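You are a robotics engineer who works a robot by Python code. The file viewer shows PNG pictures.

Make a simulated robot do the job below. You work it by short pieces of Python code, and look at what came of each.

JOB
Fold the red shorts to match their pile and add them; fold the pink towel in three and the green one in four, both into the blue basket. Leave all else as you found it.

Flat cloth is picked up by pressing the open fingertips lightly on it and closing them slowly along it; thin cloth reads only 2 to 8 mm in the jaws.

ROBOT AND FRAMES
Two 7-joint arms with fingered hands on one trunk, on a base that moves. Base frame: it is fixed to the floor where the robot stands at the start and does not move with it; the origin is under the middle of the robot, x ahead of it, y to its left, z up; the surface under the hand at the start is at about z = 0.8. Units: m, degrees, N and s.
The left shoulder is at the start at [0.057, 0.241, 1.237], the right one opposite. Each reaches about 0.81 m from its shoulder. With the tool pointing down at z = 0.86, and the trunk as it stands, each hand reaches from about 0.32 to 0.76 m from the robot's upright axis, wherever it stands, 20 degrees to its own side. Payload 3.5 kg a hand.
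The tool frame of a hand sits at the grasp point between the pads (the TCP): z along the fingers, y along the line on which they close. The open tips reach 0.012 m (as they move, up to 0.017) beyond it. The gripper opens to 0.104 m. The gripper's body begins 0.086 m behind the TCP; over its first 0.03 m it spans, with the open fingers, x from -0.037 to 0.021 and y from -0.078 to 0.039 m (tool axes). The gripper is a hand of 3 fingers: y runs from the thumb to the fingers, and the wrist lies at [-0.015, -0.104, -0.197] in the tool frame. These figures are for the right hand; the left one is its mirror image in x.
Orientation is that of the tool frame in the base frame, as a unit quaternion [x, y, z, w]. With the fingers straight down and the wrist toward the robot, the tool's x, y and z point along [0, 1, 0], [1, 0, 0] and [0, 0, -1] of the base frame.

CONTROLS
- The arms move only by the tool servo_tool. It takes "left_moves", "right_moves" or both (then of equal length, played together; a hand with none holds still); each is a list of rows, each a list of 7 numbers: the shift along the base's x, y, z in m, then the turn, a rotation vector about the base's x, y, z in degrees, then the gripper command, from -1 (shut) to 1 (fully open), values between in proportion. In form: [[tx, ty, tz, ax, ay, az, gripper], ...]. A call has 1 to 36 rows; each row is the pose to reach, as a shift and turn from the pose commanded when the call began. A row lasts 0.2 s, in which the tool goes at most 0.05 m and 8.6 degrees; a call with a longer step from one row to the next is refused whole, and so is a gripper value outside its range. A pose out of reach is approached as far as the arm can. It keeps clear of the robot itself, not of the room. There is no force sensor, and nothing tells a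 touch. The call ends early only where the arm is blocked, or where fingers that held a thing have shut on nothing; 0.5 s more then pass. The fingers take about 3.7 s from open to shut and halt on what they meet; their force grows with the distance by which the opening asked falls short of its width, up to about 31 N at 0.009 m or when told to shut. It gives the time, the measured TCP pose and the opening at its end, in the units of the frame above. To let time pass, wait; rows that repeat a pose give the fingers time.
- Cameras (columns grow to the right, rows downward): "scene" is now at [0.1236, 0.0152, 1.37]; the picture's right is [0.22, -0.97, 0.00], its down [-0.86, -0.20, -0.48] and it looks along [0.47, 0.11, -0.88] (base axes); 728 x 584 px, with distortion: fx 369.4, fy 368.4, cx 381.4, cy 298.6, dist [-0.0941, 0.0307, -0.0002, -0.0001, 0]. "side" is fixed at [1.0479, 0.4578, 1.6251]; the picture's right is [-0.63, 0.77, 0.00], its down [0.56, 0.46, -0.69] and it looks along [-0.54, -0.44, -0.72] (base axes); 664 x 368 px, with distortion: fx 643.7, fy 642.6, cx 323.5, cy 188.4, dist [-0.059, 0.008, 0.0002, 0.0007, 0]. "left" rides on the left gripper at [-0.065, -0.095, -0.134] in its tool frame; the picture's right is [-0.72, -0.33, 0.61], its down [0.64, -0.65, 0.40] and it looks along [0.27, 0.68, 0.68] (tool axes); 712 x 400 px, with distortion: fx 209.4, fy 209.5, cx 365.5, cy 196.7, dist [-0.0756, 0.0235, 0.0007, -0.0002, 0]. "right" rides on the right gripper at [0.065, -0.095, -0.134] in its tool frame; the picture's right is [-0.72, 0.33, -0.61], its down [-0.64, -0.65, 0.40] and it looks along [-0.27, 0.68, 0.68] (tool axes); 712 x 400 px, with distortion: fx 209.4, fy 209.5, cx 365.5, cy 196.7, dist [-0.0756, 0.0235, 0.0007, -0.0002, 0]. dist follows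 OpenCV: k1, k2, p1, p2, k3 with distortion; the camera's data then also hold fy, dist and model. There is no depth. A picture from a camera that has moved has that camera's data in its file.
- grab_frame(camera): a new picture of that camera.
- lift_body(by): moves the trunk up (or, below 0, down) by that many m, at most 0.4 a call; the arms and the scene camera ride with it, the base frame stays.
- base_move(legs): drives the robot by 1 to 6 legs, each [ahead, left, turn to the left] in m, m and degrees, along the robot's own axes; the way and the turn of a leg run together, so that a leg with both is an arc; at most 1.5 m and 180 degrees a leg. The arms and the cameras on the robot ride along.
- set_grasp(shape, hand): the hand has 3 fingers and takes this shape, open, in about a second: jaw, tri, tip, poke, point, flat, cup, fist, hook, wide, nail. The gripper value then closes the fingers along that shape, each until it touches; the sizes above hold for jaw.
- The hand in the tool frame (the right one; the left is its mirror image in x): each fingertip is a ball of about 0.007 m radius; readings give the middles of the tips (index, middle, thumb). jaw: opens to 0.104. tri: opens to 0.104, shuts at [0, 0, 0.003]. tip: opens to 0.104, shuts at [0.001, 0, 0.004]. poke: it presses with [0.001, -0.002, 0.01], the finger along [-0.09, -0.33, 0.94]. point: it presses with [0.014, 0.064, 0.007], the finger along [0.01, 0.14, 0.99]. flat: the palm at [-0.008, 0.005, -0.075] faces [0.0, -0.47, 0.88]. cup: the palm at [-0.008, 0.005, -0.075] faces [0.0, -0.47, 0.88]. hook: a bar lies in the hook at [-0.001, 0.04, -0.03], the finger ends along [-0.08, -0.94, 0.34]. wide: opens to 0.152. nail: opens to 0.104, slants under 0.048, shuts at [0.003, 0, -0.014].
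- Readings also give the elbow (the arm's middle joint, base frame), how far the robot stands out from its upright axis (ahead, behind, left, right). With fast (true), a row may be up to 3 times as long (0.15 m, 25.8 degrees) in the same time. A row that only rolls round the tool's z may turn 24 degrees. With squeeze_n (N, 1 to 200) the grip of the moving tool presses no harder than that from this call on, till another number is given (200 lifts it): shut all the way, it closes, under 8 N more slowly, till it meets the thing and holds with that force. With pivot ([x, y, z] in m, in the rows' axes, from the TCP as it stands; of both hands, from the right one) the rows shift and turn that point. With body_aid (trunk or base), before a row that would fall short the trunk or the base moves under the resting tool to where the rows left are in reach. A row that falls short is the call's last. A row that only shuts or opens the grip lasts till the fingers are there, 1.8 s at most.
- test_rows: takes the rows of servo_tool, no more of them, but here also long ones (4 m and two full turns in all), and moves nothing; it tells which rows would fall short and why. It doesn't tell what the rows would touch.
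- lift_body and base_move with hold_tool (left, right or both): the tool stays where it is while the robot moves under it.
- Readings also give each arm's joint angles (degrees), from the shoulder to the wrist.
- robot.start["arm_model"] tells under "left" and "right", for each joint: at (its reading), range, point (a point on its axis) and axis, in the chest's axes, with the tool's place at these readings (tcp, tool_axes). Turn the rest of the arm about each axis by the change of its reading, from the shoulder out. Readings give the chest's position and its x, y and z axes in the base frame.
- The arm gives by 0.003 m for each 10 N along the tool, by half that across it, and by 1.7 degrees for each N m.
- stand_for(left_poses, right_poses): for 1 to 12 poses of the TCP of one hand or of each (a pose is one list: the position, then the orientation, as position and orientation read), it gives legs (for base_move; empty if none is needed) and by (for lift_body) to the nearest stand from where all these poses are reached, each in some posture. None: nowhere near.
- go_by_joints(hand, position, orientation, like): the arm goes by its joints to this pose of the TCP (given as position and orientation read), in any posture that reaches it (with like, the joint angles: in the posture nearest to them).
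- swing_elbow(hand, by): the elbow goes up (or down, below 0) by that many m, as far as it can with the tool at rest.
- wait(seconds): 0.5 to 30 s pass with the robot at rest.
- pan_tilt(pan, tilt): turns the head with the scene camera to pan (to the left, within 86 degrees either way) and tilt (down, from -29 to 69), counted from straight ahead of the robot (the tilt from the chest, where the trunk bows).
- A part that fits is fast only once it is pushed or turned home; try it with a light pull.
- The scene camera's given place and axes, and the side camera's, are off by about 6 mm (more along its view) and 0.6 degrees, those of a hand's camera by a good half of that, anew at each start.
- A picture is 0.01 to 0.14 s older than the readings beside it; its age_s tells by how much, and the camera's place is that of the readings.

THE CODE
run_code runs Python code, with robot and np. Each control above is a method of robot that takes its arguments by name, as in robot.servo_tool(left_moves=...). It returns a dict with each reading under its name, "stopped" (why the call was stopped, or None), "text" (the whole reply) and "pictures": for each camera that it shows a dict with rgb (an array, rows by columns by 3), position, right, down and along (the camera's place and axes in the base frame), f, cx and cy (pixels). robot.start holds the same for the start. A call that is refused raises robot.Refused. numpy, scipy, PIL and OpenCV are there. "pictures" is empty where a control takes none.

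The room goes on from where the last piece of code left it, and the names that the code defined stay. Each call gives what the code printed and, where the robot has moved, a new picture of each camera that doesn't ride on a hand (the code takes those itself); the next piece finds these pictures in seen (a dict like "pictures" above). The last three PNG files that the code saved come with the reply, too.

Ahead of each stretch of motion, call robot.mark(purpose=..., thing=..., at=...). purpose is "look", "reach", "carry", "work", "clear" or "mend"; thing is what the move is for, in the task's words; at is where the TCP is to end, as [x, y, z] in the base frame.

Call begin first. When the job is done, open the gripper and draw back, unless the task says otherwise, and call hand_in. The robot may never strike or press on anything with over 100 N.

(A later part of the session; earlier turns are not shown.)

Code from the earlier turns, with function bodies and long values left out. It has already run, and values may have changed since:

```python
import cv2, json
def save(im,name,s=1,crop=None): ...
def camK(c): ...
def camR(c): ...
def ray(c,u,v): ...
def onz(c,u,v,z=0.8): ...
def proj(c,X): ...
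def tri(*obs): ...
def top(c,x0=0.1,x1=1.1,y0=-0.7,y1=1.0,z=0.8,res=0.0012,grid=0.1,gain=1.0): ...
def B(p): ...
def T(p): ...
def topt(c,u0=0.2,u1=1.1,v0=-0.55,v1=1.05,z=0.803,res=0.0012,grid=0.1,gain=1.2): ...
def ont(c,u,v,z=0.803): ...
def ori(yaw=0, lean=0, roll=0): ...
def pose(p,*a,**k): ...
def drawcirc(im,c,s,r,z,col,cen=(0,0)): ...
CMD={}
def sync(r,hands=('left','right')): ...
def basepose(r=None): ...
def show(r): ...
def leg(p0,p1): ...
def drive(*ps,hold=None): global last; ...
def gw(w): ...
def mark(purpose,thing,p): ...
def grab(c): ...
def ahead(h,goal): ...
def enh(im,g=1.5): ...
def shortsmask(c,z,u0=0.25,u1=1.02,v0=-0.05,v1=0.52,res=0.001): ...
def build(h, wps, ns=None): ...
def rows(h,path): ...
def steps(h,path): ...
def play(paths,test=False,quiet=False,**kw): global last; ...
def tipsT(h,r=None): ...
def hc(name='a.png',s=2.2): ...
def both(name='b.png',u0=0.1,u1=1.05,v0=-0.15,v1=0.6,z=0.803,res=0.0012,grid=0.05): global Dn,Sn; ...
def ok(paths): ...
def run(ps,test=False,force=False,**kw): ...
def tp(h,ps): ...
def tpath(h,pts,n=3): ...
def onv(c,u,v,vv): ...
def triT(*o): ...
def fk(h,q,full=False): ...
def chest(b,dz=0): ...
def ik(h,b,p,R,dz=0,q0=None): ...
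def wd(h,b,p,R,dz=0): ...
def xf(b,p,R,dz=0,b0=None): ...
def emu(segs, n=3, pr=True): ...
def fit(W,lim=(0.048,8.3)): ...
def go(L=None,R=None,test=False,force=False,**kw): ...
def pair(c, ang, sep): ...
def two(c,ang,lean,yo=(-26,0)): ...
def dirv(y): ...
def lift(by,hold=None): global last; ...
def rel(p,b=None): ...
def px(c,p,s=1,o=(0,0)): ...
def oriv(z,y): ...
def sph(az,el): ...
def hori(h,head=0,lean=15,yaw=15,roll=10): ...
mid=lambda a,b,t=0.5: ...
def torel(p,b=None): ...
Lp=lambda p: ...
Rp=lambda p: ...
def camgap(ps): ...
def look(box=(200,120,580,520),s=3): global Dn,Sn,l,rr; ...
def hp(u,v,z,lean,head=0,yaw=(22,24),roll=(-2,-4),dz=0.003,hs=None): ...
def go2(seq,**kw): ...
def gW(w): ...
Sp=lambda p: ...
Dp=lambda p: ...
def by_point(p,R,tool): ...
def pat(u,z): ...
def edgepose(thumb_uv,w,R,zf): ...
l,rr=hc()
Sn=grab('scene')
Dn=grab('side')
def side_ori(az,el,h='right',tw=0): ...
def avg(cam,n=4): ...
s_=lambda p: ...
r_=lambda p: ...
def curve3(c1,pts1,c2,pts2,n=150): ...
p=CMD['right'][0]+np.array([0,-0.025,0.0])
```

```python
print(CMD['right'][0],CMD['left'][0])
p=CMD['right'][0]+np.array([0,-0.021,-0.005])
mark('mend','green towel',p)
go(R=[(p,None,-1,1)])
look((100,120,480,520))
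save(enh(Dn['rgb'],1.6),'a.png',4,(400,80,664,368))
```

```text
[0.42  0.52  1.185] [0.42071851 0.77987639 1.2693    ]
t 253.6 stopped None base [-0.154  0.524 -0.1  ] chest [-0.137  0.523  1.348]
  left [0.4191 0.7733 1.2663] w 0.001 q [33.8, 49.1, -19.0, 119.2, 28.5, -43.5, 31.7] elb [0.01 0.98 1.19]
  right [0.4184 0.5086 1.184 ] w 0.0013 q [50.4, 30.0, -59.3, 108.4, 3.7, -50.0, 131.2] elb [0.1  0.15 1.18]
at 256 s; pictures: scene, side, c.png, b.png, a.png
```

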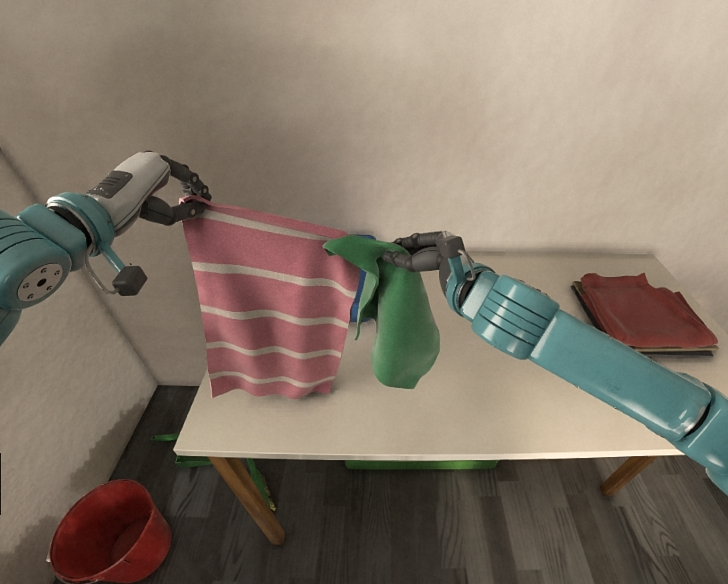

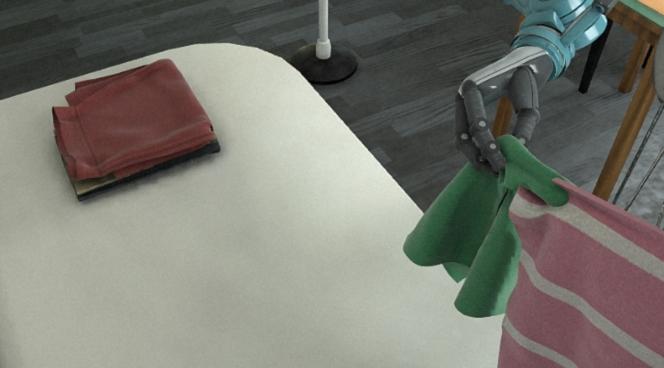

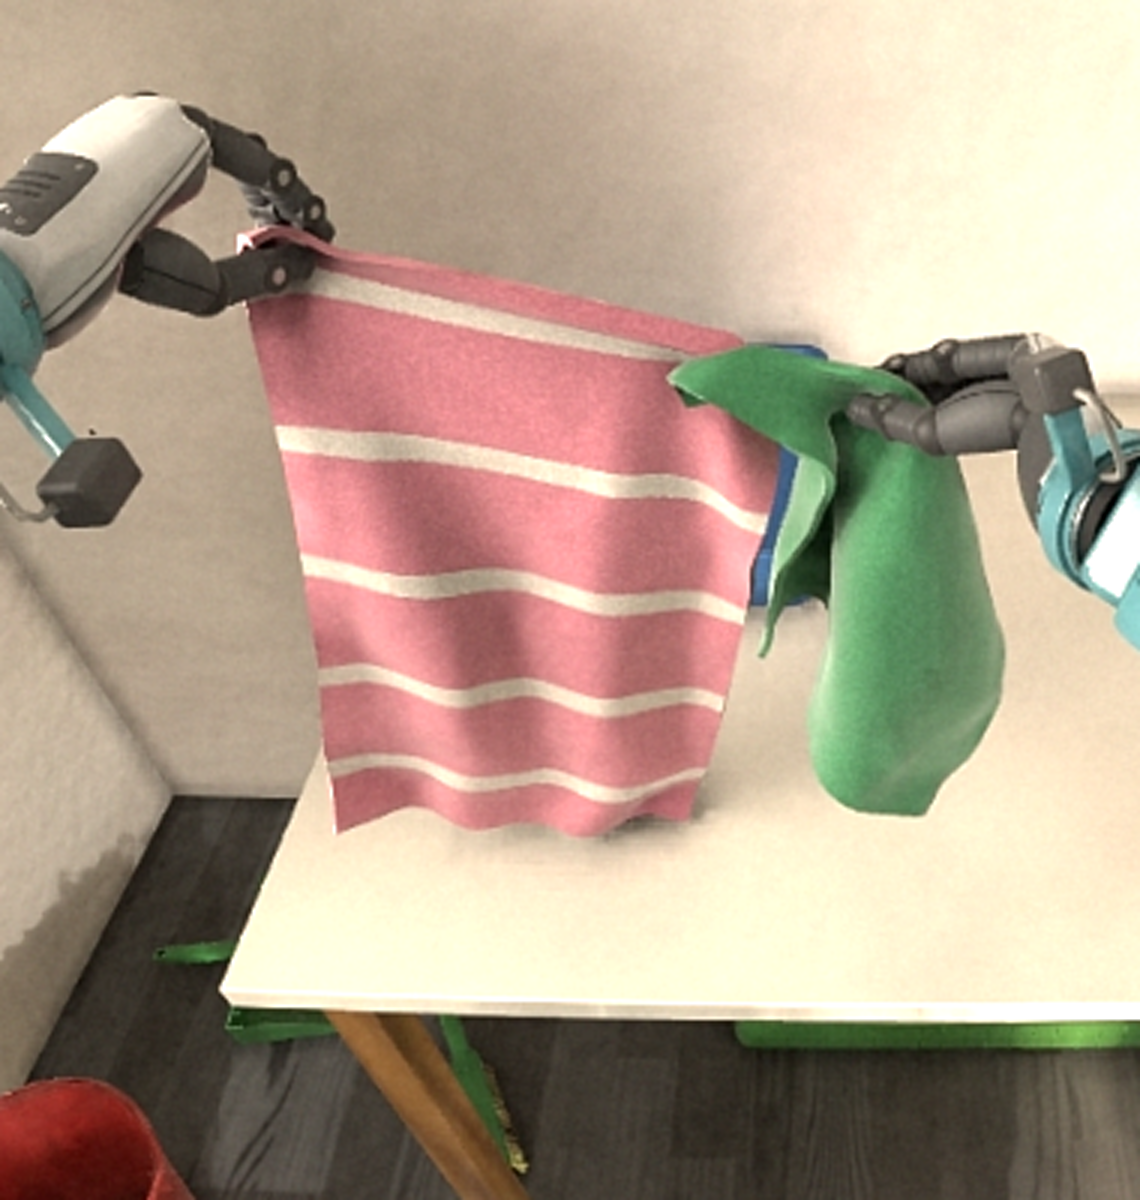

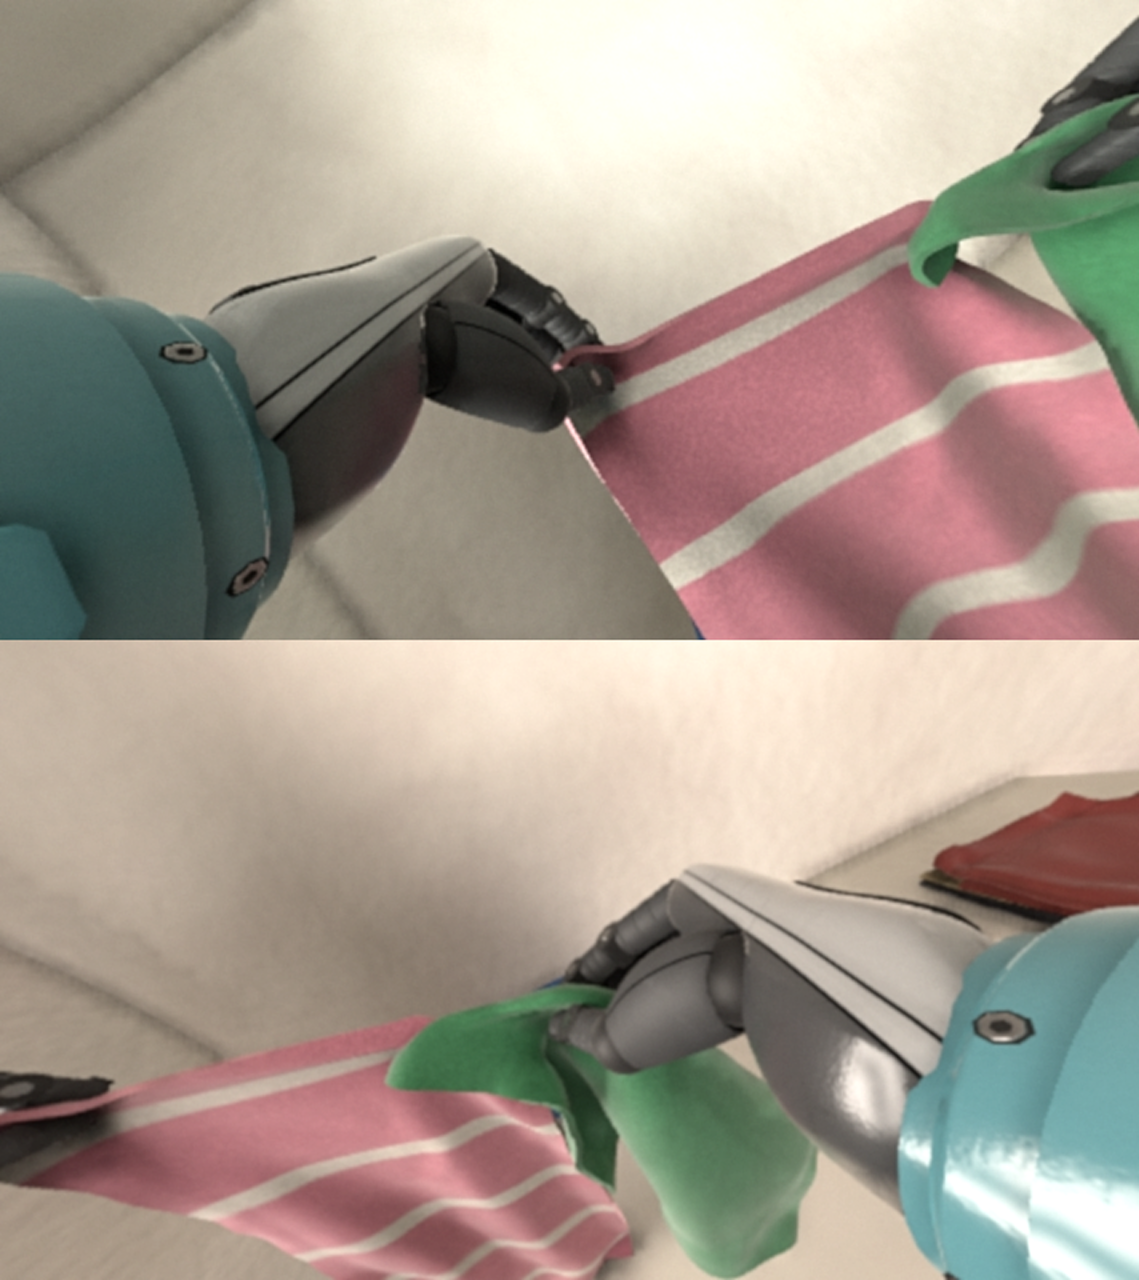

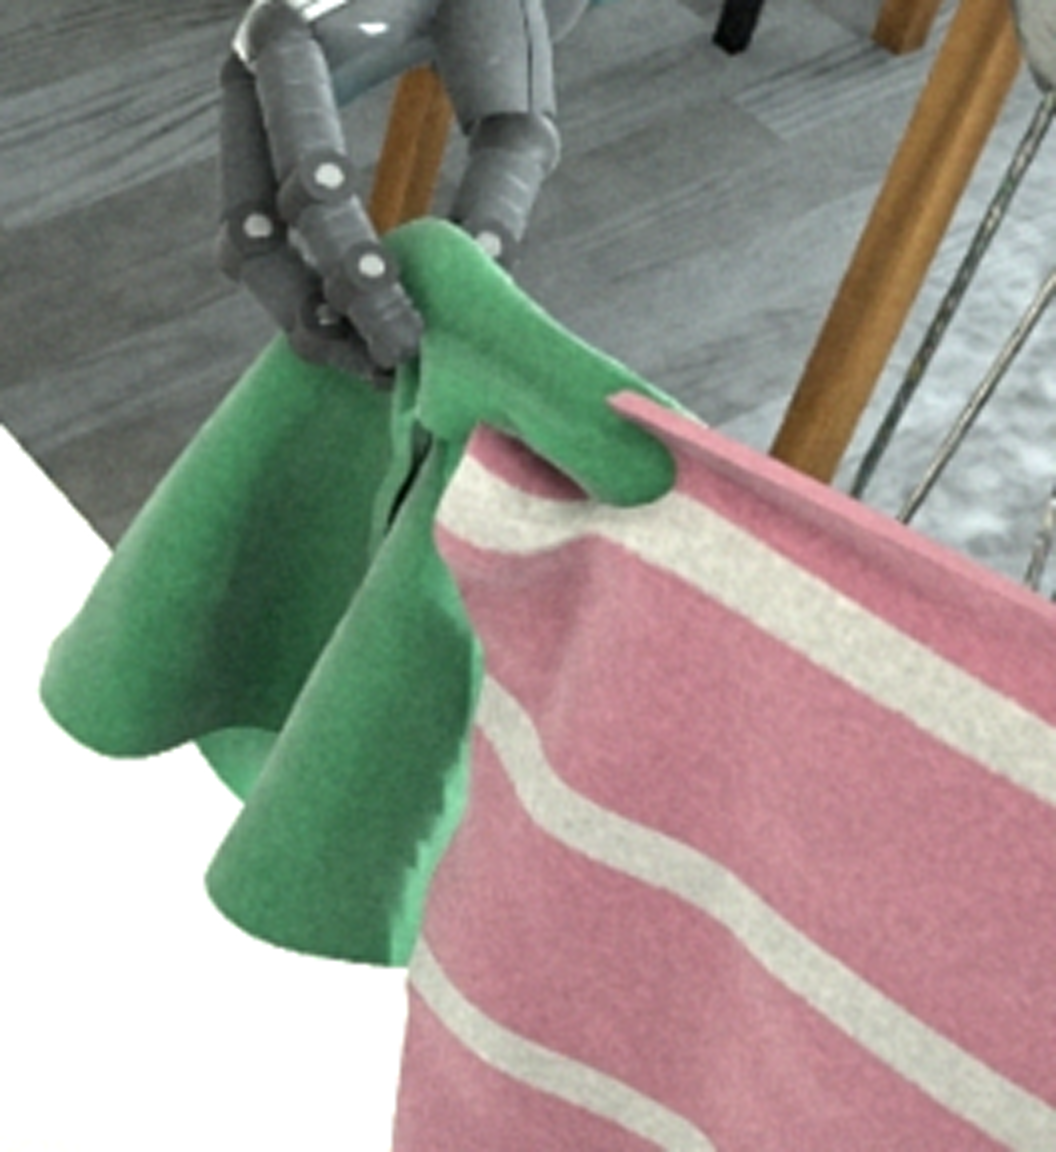

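```python
save(enh(Dn['rgb'],1.6),'a.png',12,(490,130,610,240))
save(enh(l['rgb'],1.5),'b.png',10,(530,80,690,210))
save(np.hstack([cv2.resize(enh(Sn['rgb'],1.7)[215:295,305:395],None,fx=9,fy=9,interpolation=cv2.INTER_CUBIC),cv2.resize(enh(rr['rgb'],1.7)[215:295,225:315],None,fx=9,fy=9,interpolation=cv2.INTER_CUBIC)]),'c.png')
```

```text
at 256 s; pictures: a.png, b.png, c.png
```

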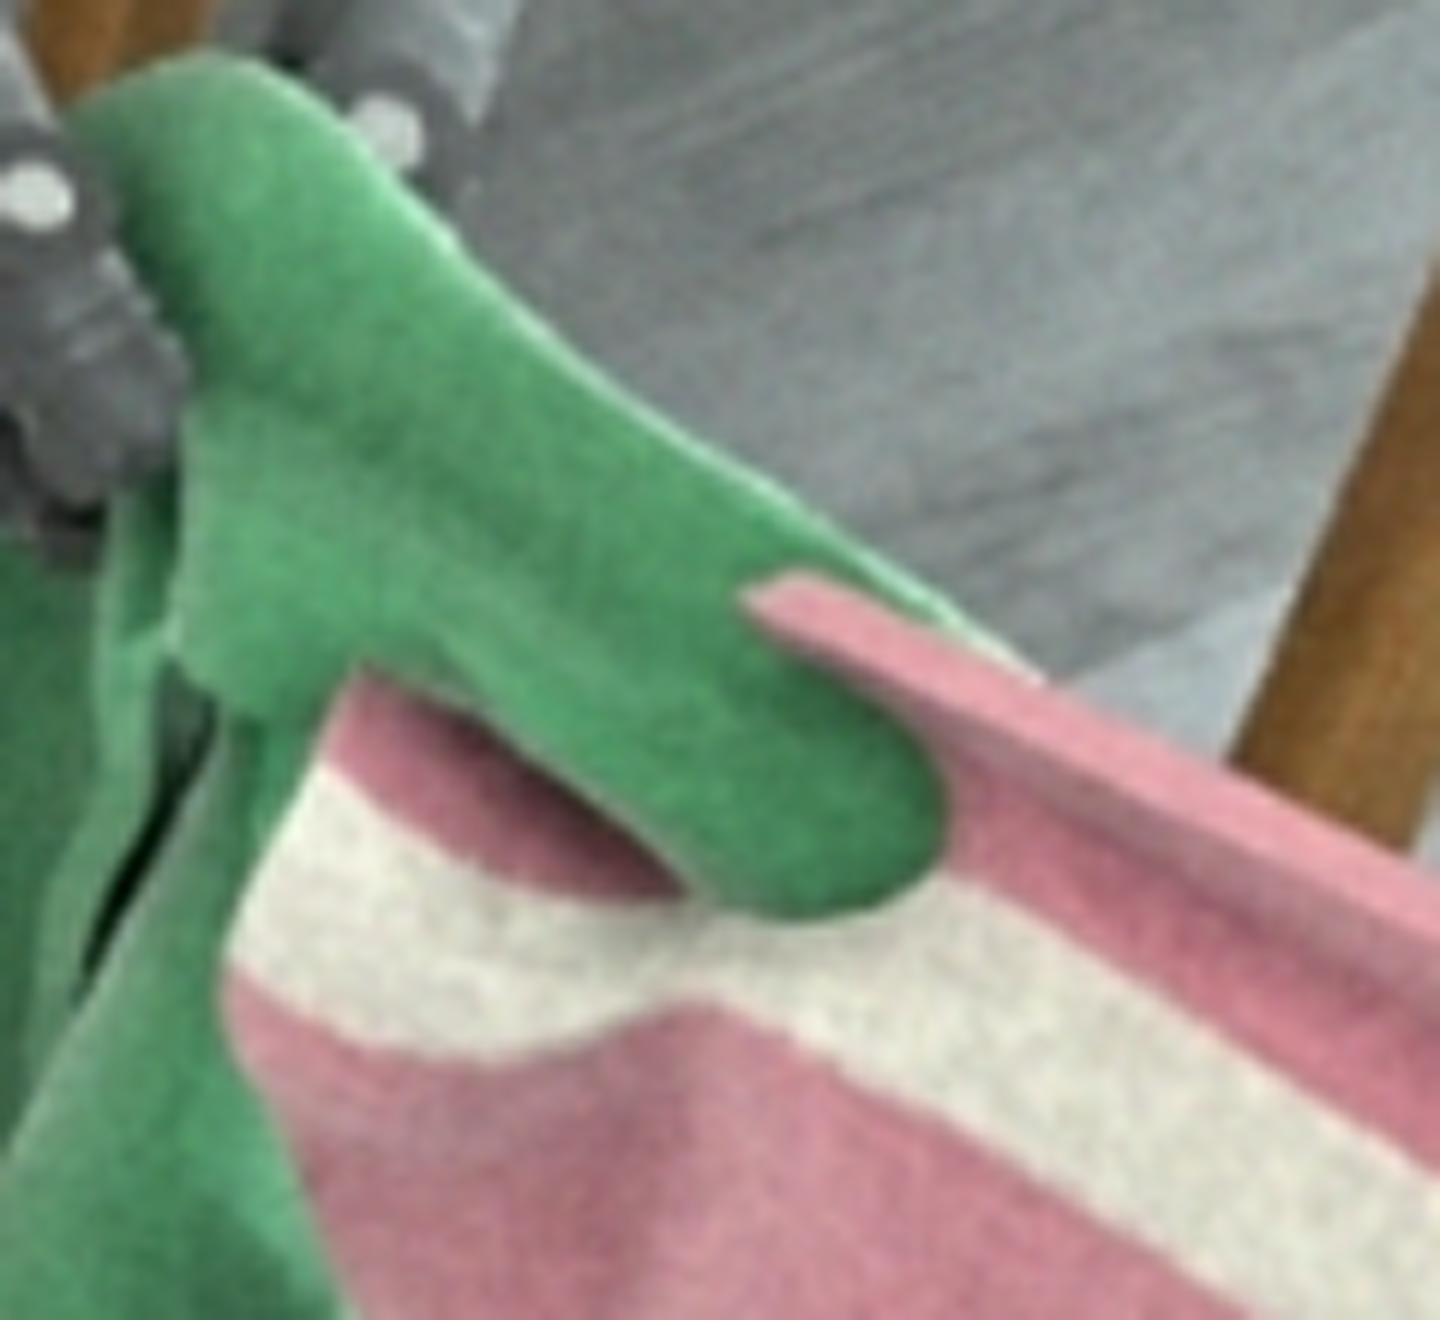

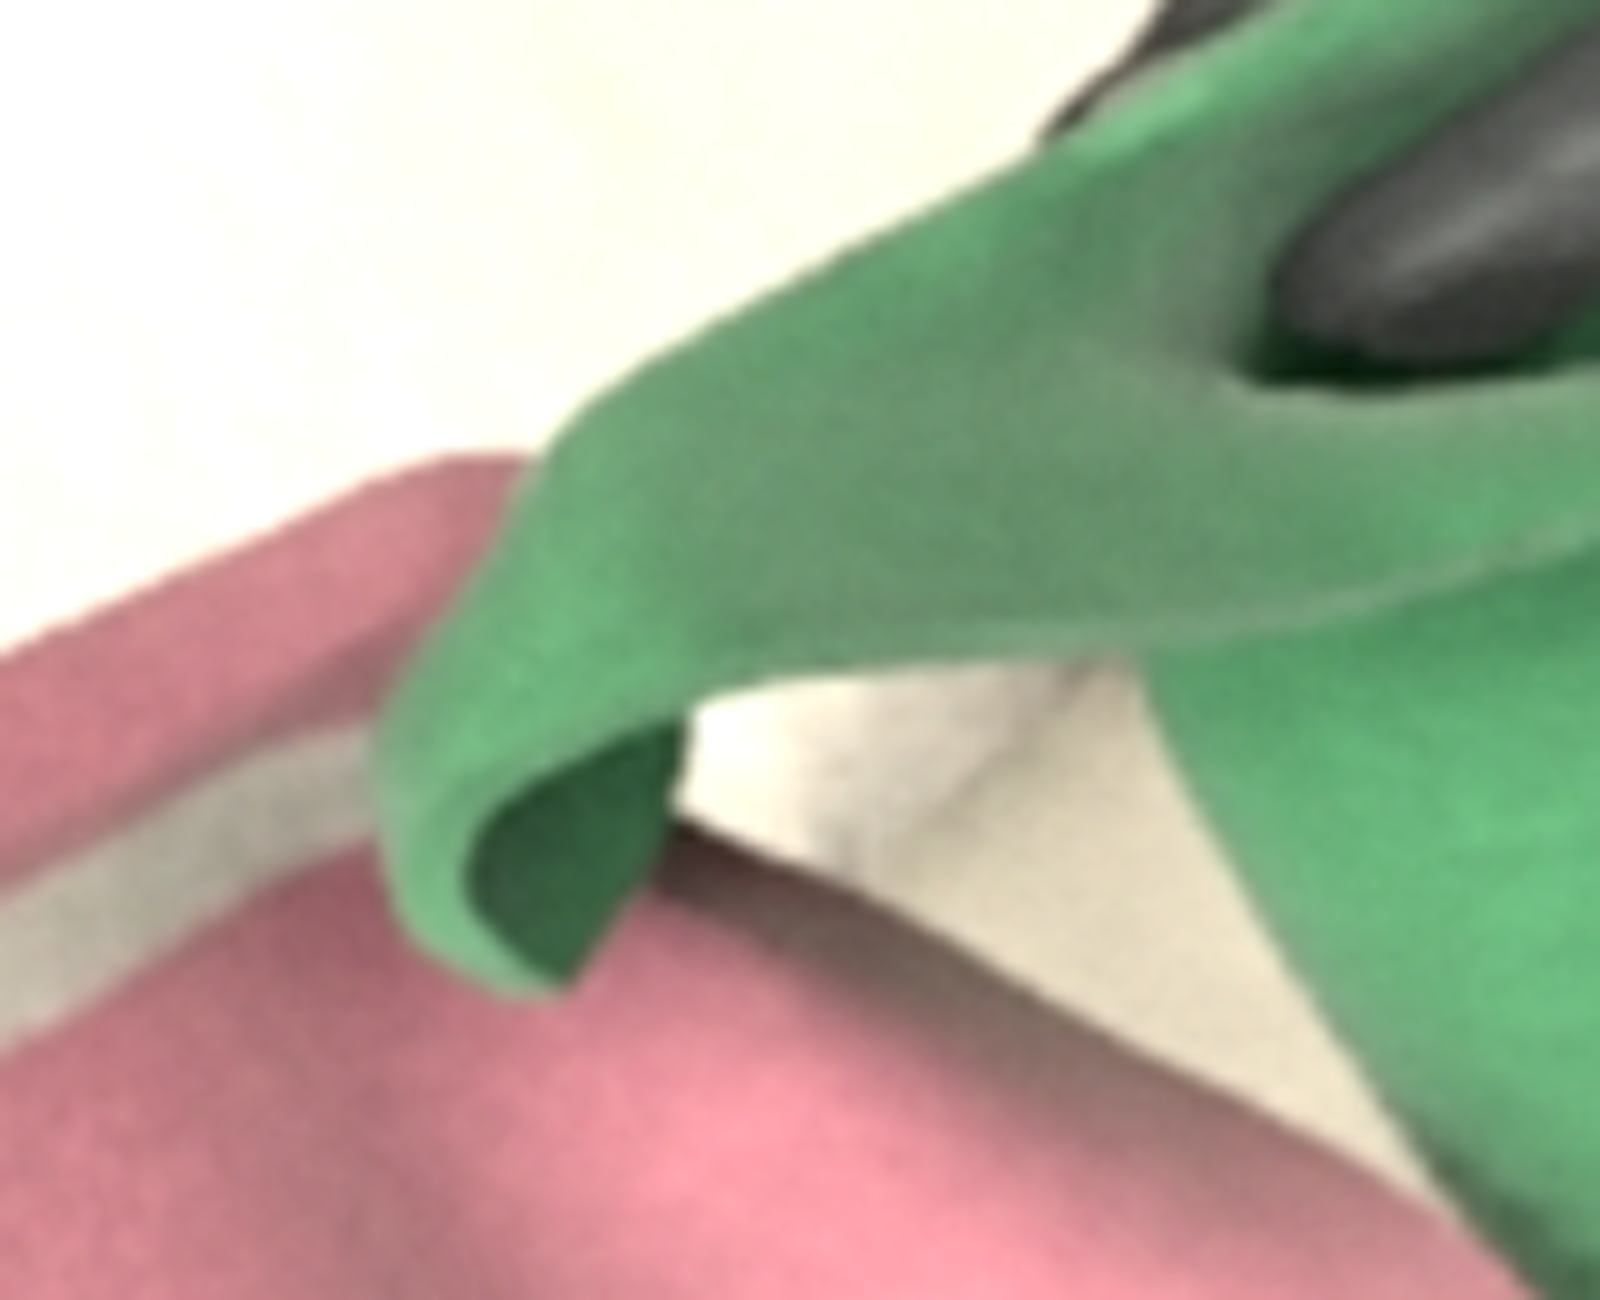

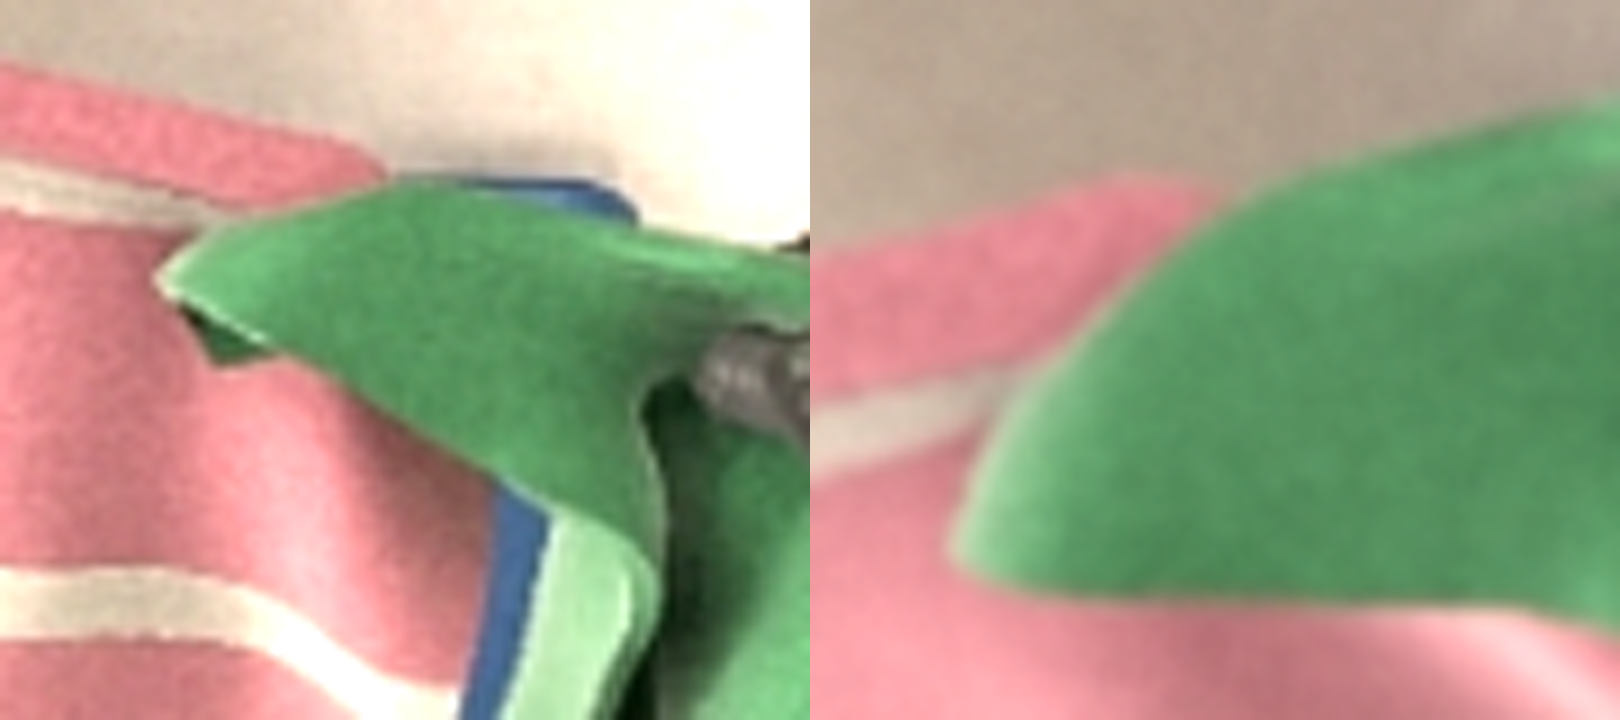

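```python
mark('mend','green towel',(0.36,0.53,1.08))
Rg=side_ori(60,-20)
WL=[((0.42,0.77,1.28),None,-1,2),((0.42,0.74,1.32),ori(-20,52),-1,3),(None,None,-1,2),(None,None,-1,3)]
WR=[((0.42,0.55,1.185),None,-1,2),((0.42,0.64,1.15),Rg,-1,3),(None,None,gw(0.05),2),((0.36,0.53,1.10),Rg,gw(0.06),3)]
print(go(WL,WR,test=True))
go(WL,WR)
look((100,120,480,520))
save(enh(rr['rgb'],1.5),'a.png',2.2)
```

```text
{'left': (np.float64(0.0219), np.float64(2.06)), 'right': (np.float64(0.0436), np.float64(0.67))} every row is in reach
True
t 262.3 stopped None base [-0.154  0.524 -0.1  ] chest [-0.137  0.523  1.348]
  left [0.4198 0.7411 1.3204] w 0.0008 q [42.4, 46.6, -21.3, 119.5, 32.3, -45.4, 29.7] elb [0.04 0.97 1.2 ]
  right [0.3602 0.5305 1.1012] w 0.0585 q [36.9, 27.2, -64.0, 111.4, -17.5, -53.2, 140.8] elb [0.05 0.17 1.12]
at 265 s; pictures: scene, side, c.png, b.png, a.png
```

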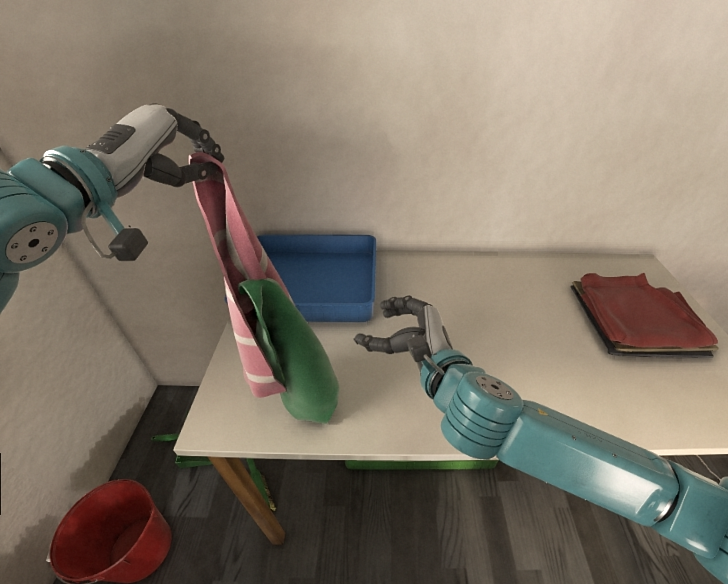

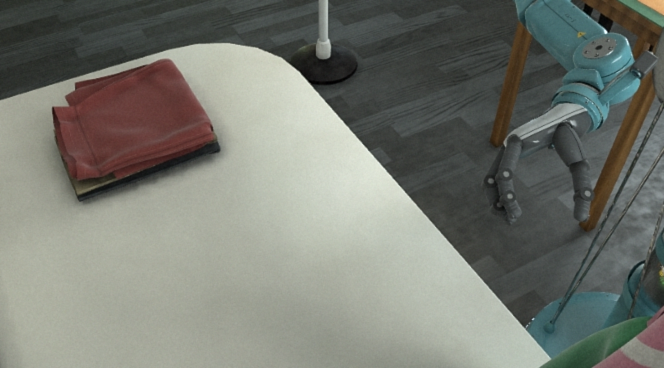

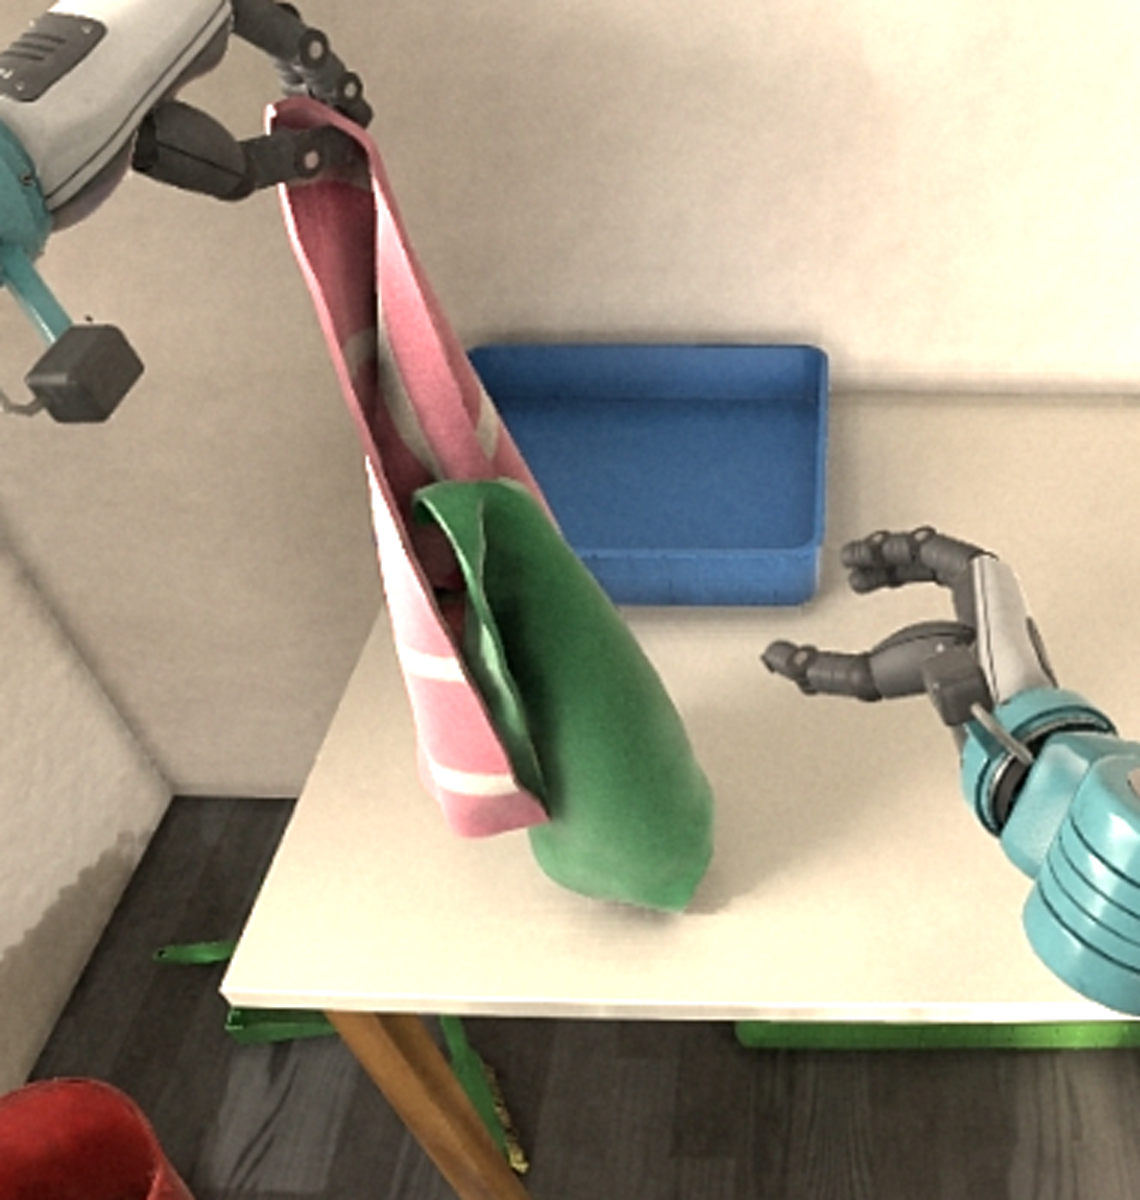

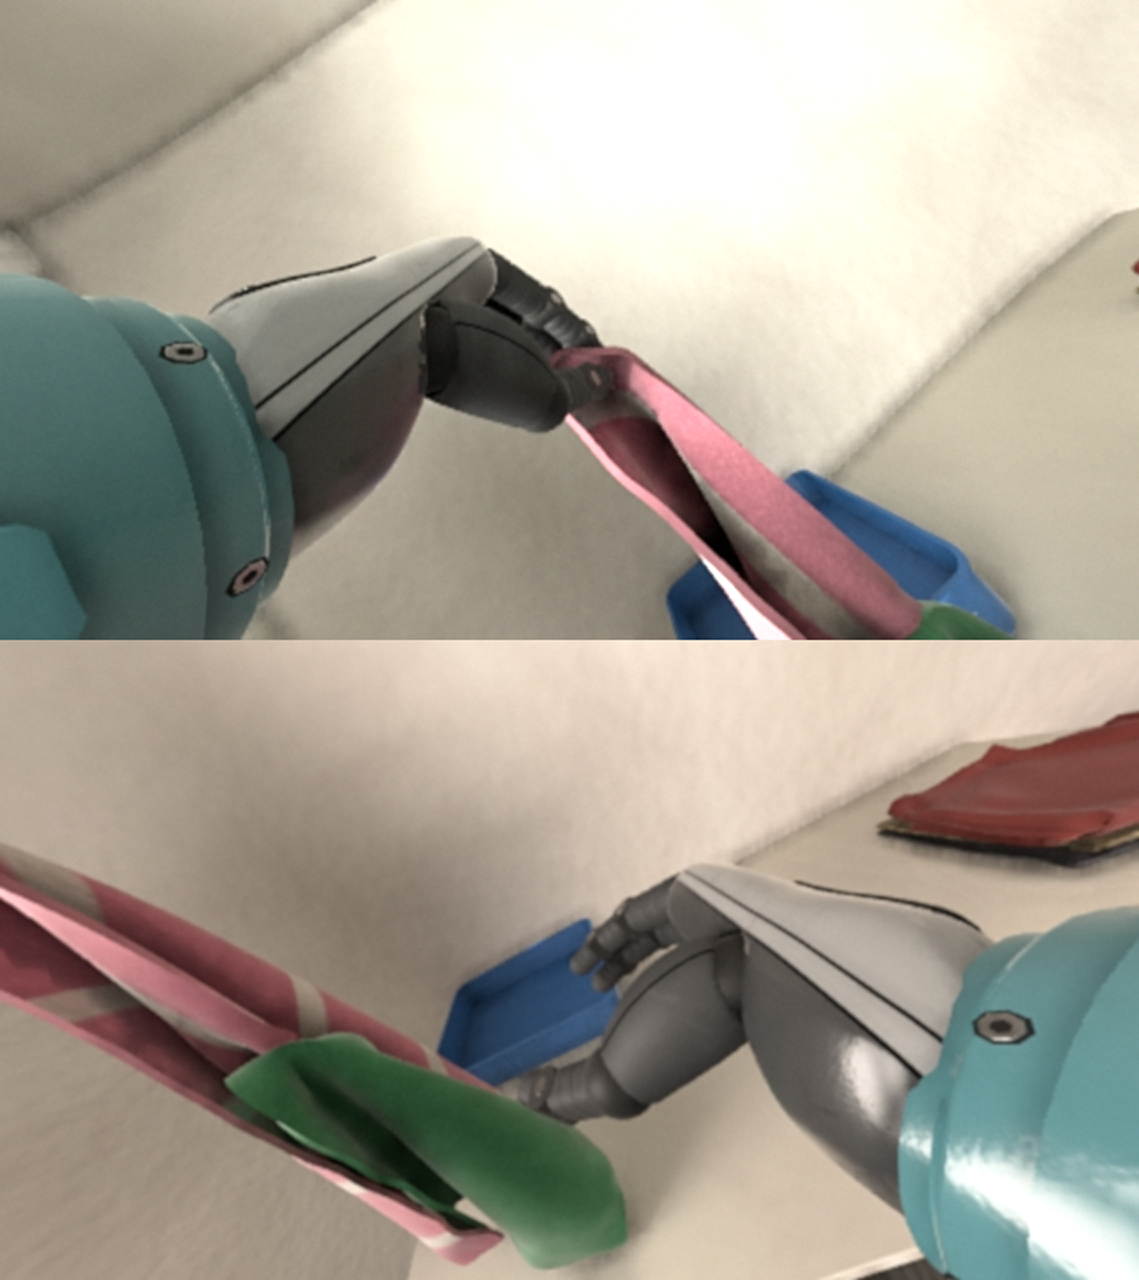

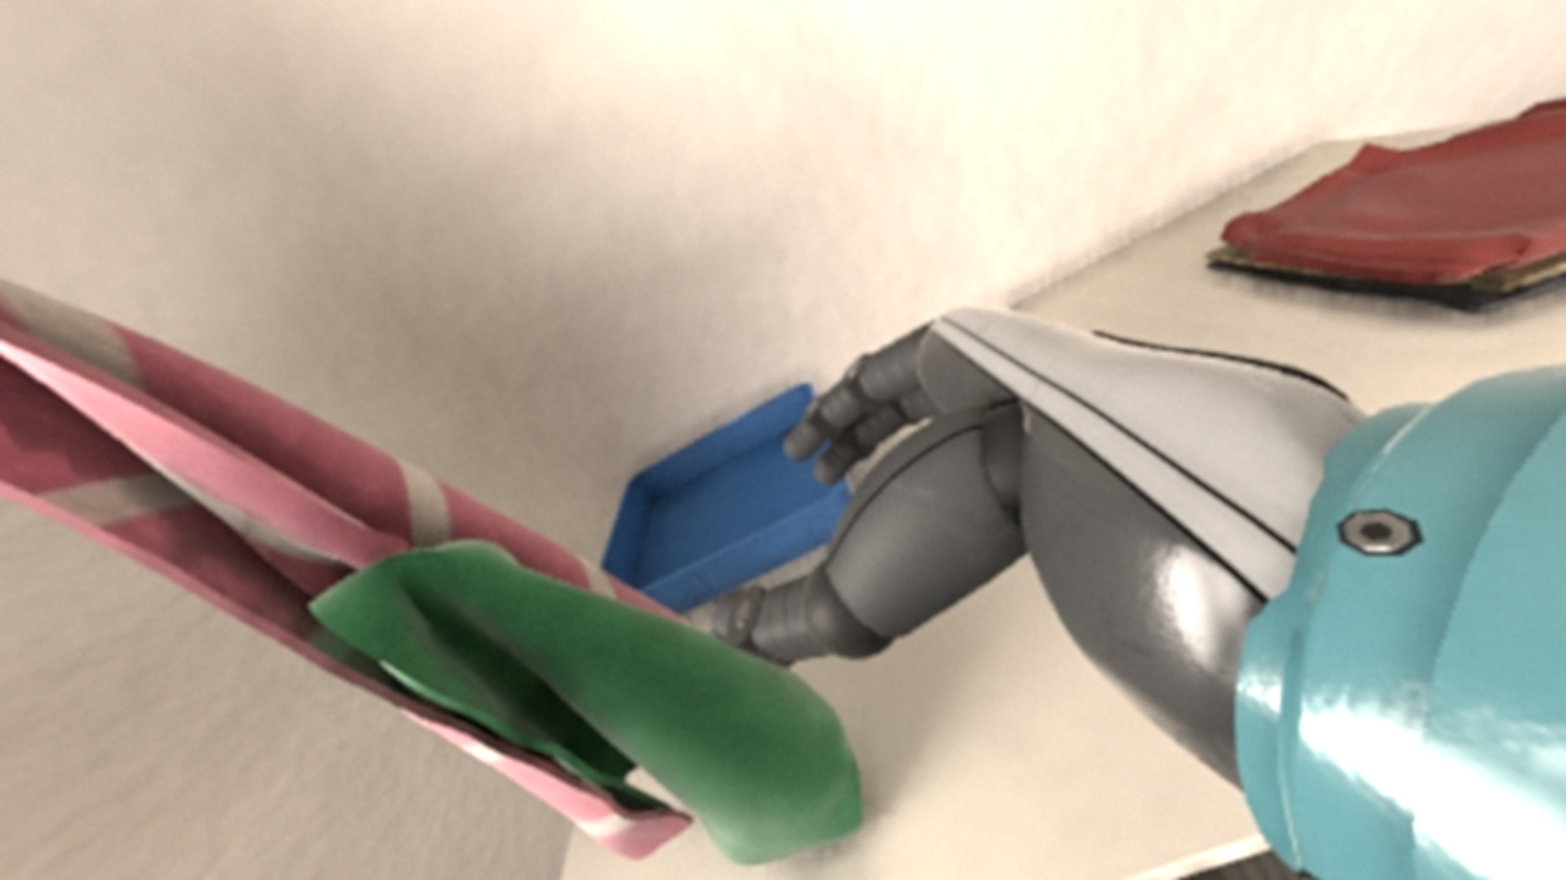

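```python
save(enh(Sn['rgb'],1.8),'a.png',8,(205,255,355,430))
save(enh(rr['rgb'],1.8),'b.png',6,(120,220,400,400))
```

```text
at 265 s; pictures: a.png, b.png
```

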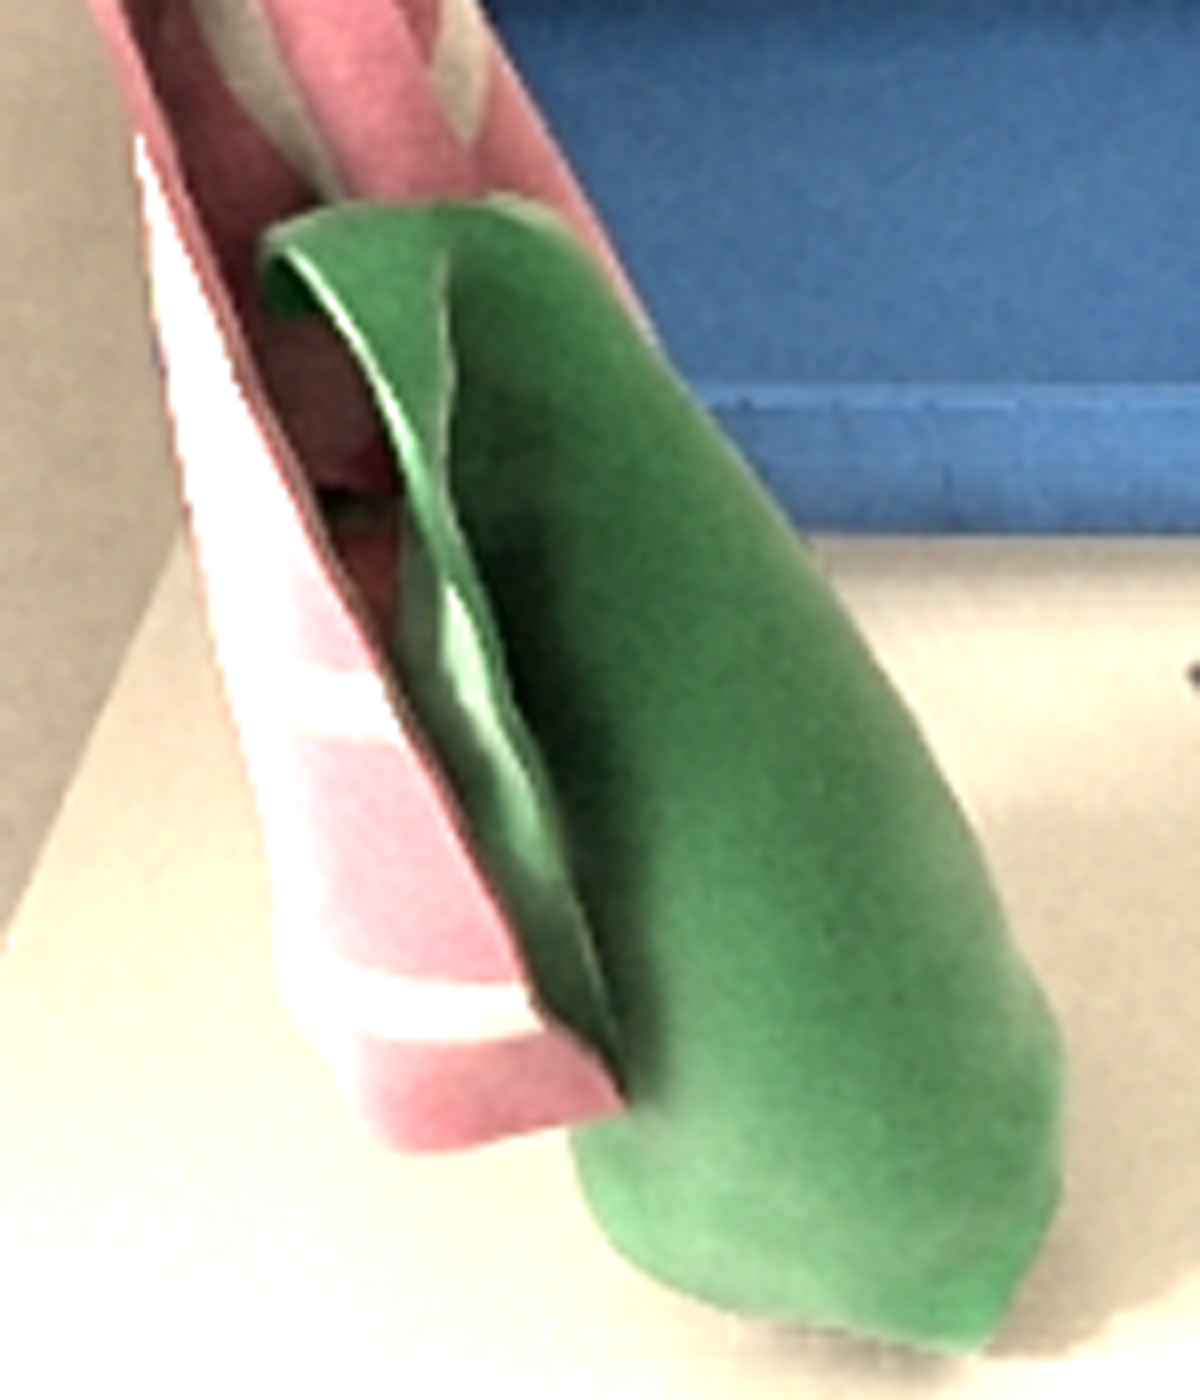

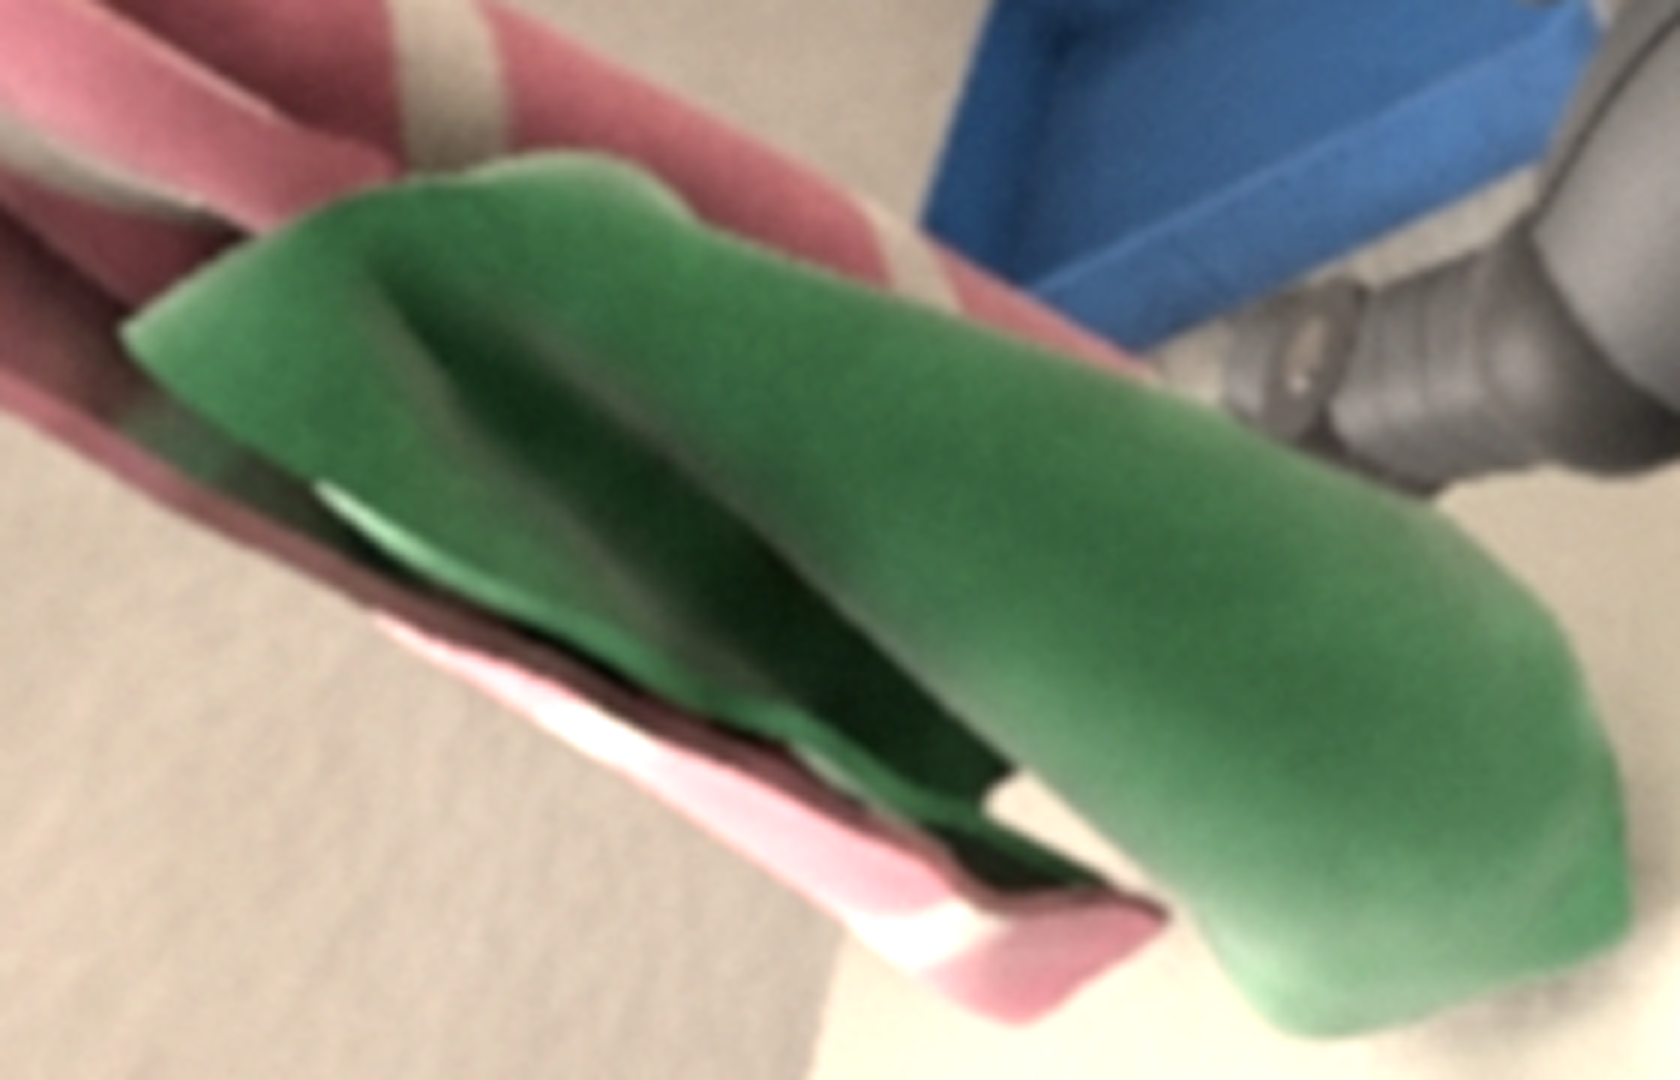

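```python
s_=lambda p:px(Sn,p,8,(205,255)); r_=lambda p:px(rr,p,6,(120,220))
print('green front edge')
_=curve3(s_,[(285,250),(350,330),(410,450),(450,560),(500,680),(560,830),(600,1000)],r_,[(125,335),(220,420),(320,485),(430,560),(600,640),(700,700),(800,730),(900,800),(980,830),(1100,880)])
print('pink near edge')
_=curve3(s_,[(200,260),(280,450),(350,600),(400,700),(470,860),(535,1000),(628,1103)],r_,[(0,390),(200,500),(380,590),(600,690),(800,780),(930,850),(985,895),(1090,890),(1165,915)])
print('big fold, right outline')
_=curve3(s_,[(660,350),(780,520),(880,680),(970,830),(1050,1020)],r_,[(620,165),(710,225),(900,295),(1150,380),(1430,505),(1550,610),(1620,780)])
print('snag',triT(s_((470,190)),r_((390,170))),'bottom',triT(s_((985,1345)),r_((1625,935))))
```

```text
green front edge
(285, 250) -> [131. 340.] [0.3766 0.7311 1.1608] [0. 0.]
(350, 330) -> [200. 402.] [0.3659 0.7184 1.1506] [0. 0.]
(410, 450) -> [346. 503.] [0.3587 0.7107 1.127 ] [0.0001 0.0001]
(450, 560) -> [505. 595.] [0.3574 0.7093 1.0982] [0.0003 0.0003]
(500, 680) -> [671. 683.] [0.3557 0.706  1.0654] [0.0001 0.0001]
(560, 830) -> [870. 779.] [0.3552 0.703  1.0188] [0.0001 0.0001]
(600, 1000) -> [1078.  871.] [0.3623 0.7096 0.9476] [0. 0.]
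pink near edge
(200, 260) -> [ 21. 402.] [0.3712 0.7451 1.1628] [0.0002 0.0002]
(280, 450) -> [300. 550.] [0.3675 0.7406 1.118 ] [0.0002 0.0002]
(350, 600) -> [519. 653.] [0.3664 0.7367 1.0771] [0.0002 0.0002]
(400, 700) -> [655. 715.] [0.3653 0.7329 1.0484] [0. 0.]
(470, 860) -> [859. 812.] [0.3646 0.7295 0.9962] [0.0001 0.0001]
(535, 1000) -> [1026.  893.] [0.3624 0.7248 0.947 ] [0.0001 0.0001]
(628, 1103) -> [1165.  915.] [0.362  0.7107 0.9103] [0.0024 0.0024]
big fold, right outline
(660, 350) -> [765. 245.] [0.4173 0.6792 1.0993] [0. 0.]
(780, 520) -> [1034.  341.] [0.4309 0.6655 1.0356] [0.0002 0.0002]
(880, 680) -> [1246.  423.] [0.4444 0.6532 0.967 ] [0.0006 0.0006]
(970, 830) -> [1415.  498.] [0.4529 0.6393 0.8982] [0.0005 0.0005]
(1050, 1020) -> [1558.  629.] [0.4271 0.6203 0.8497] [0.0004 0.0004]
snag (array([0.4016, 0.7032, 1.1555]), array([0.0006, 0.0006])) bottom (array([0.3704, 0.6402, 0.7822]), array([0.0026, 0.0026]))
at 265 s; pictures: none, as the robot has not moved
```

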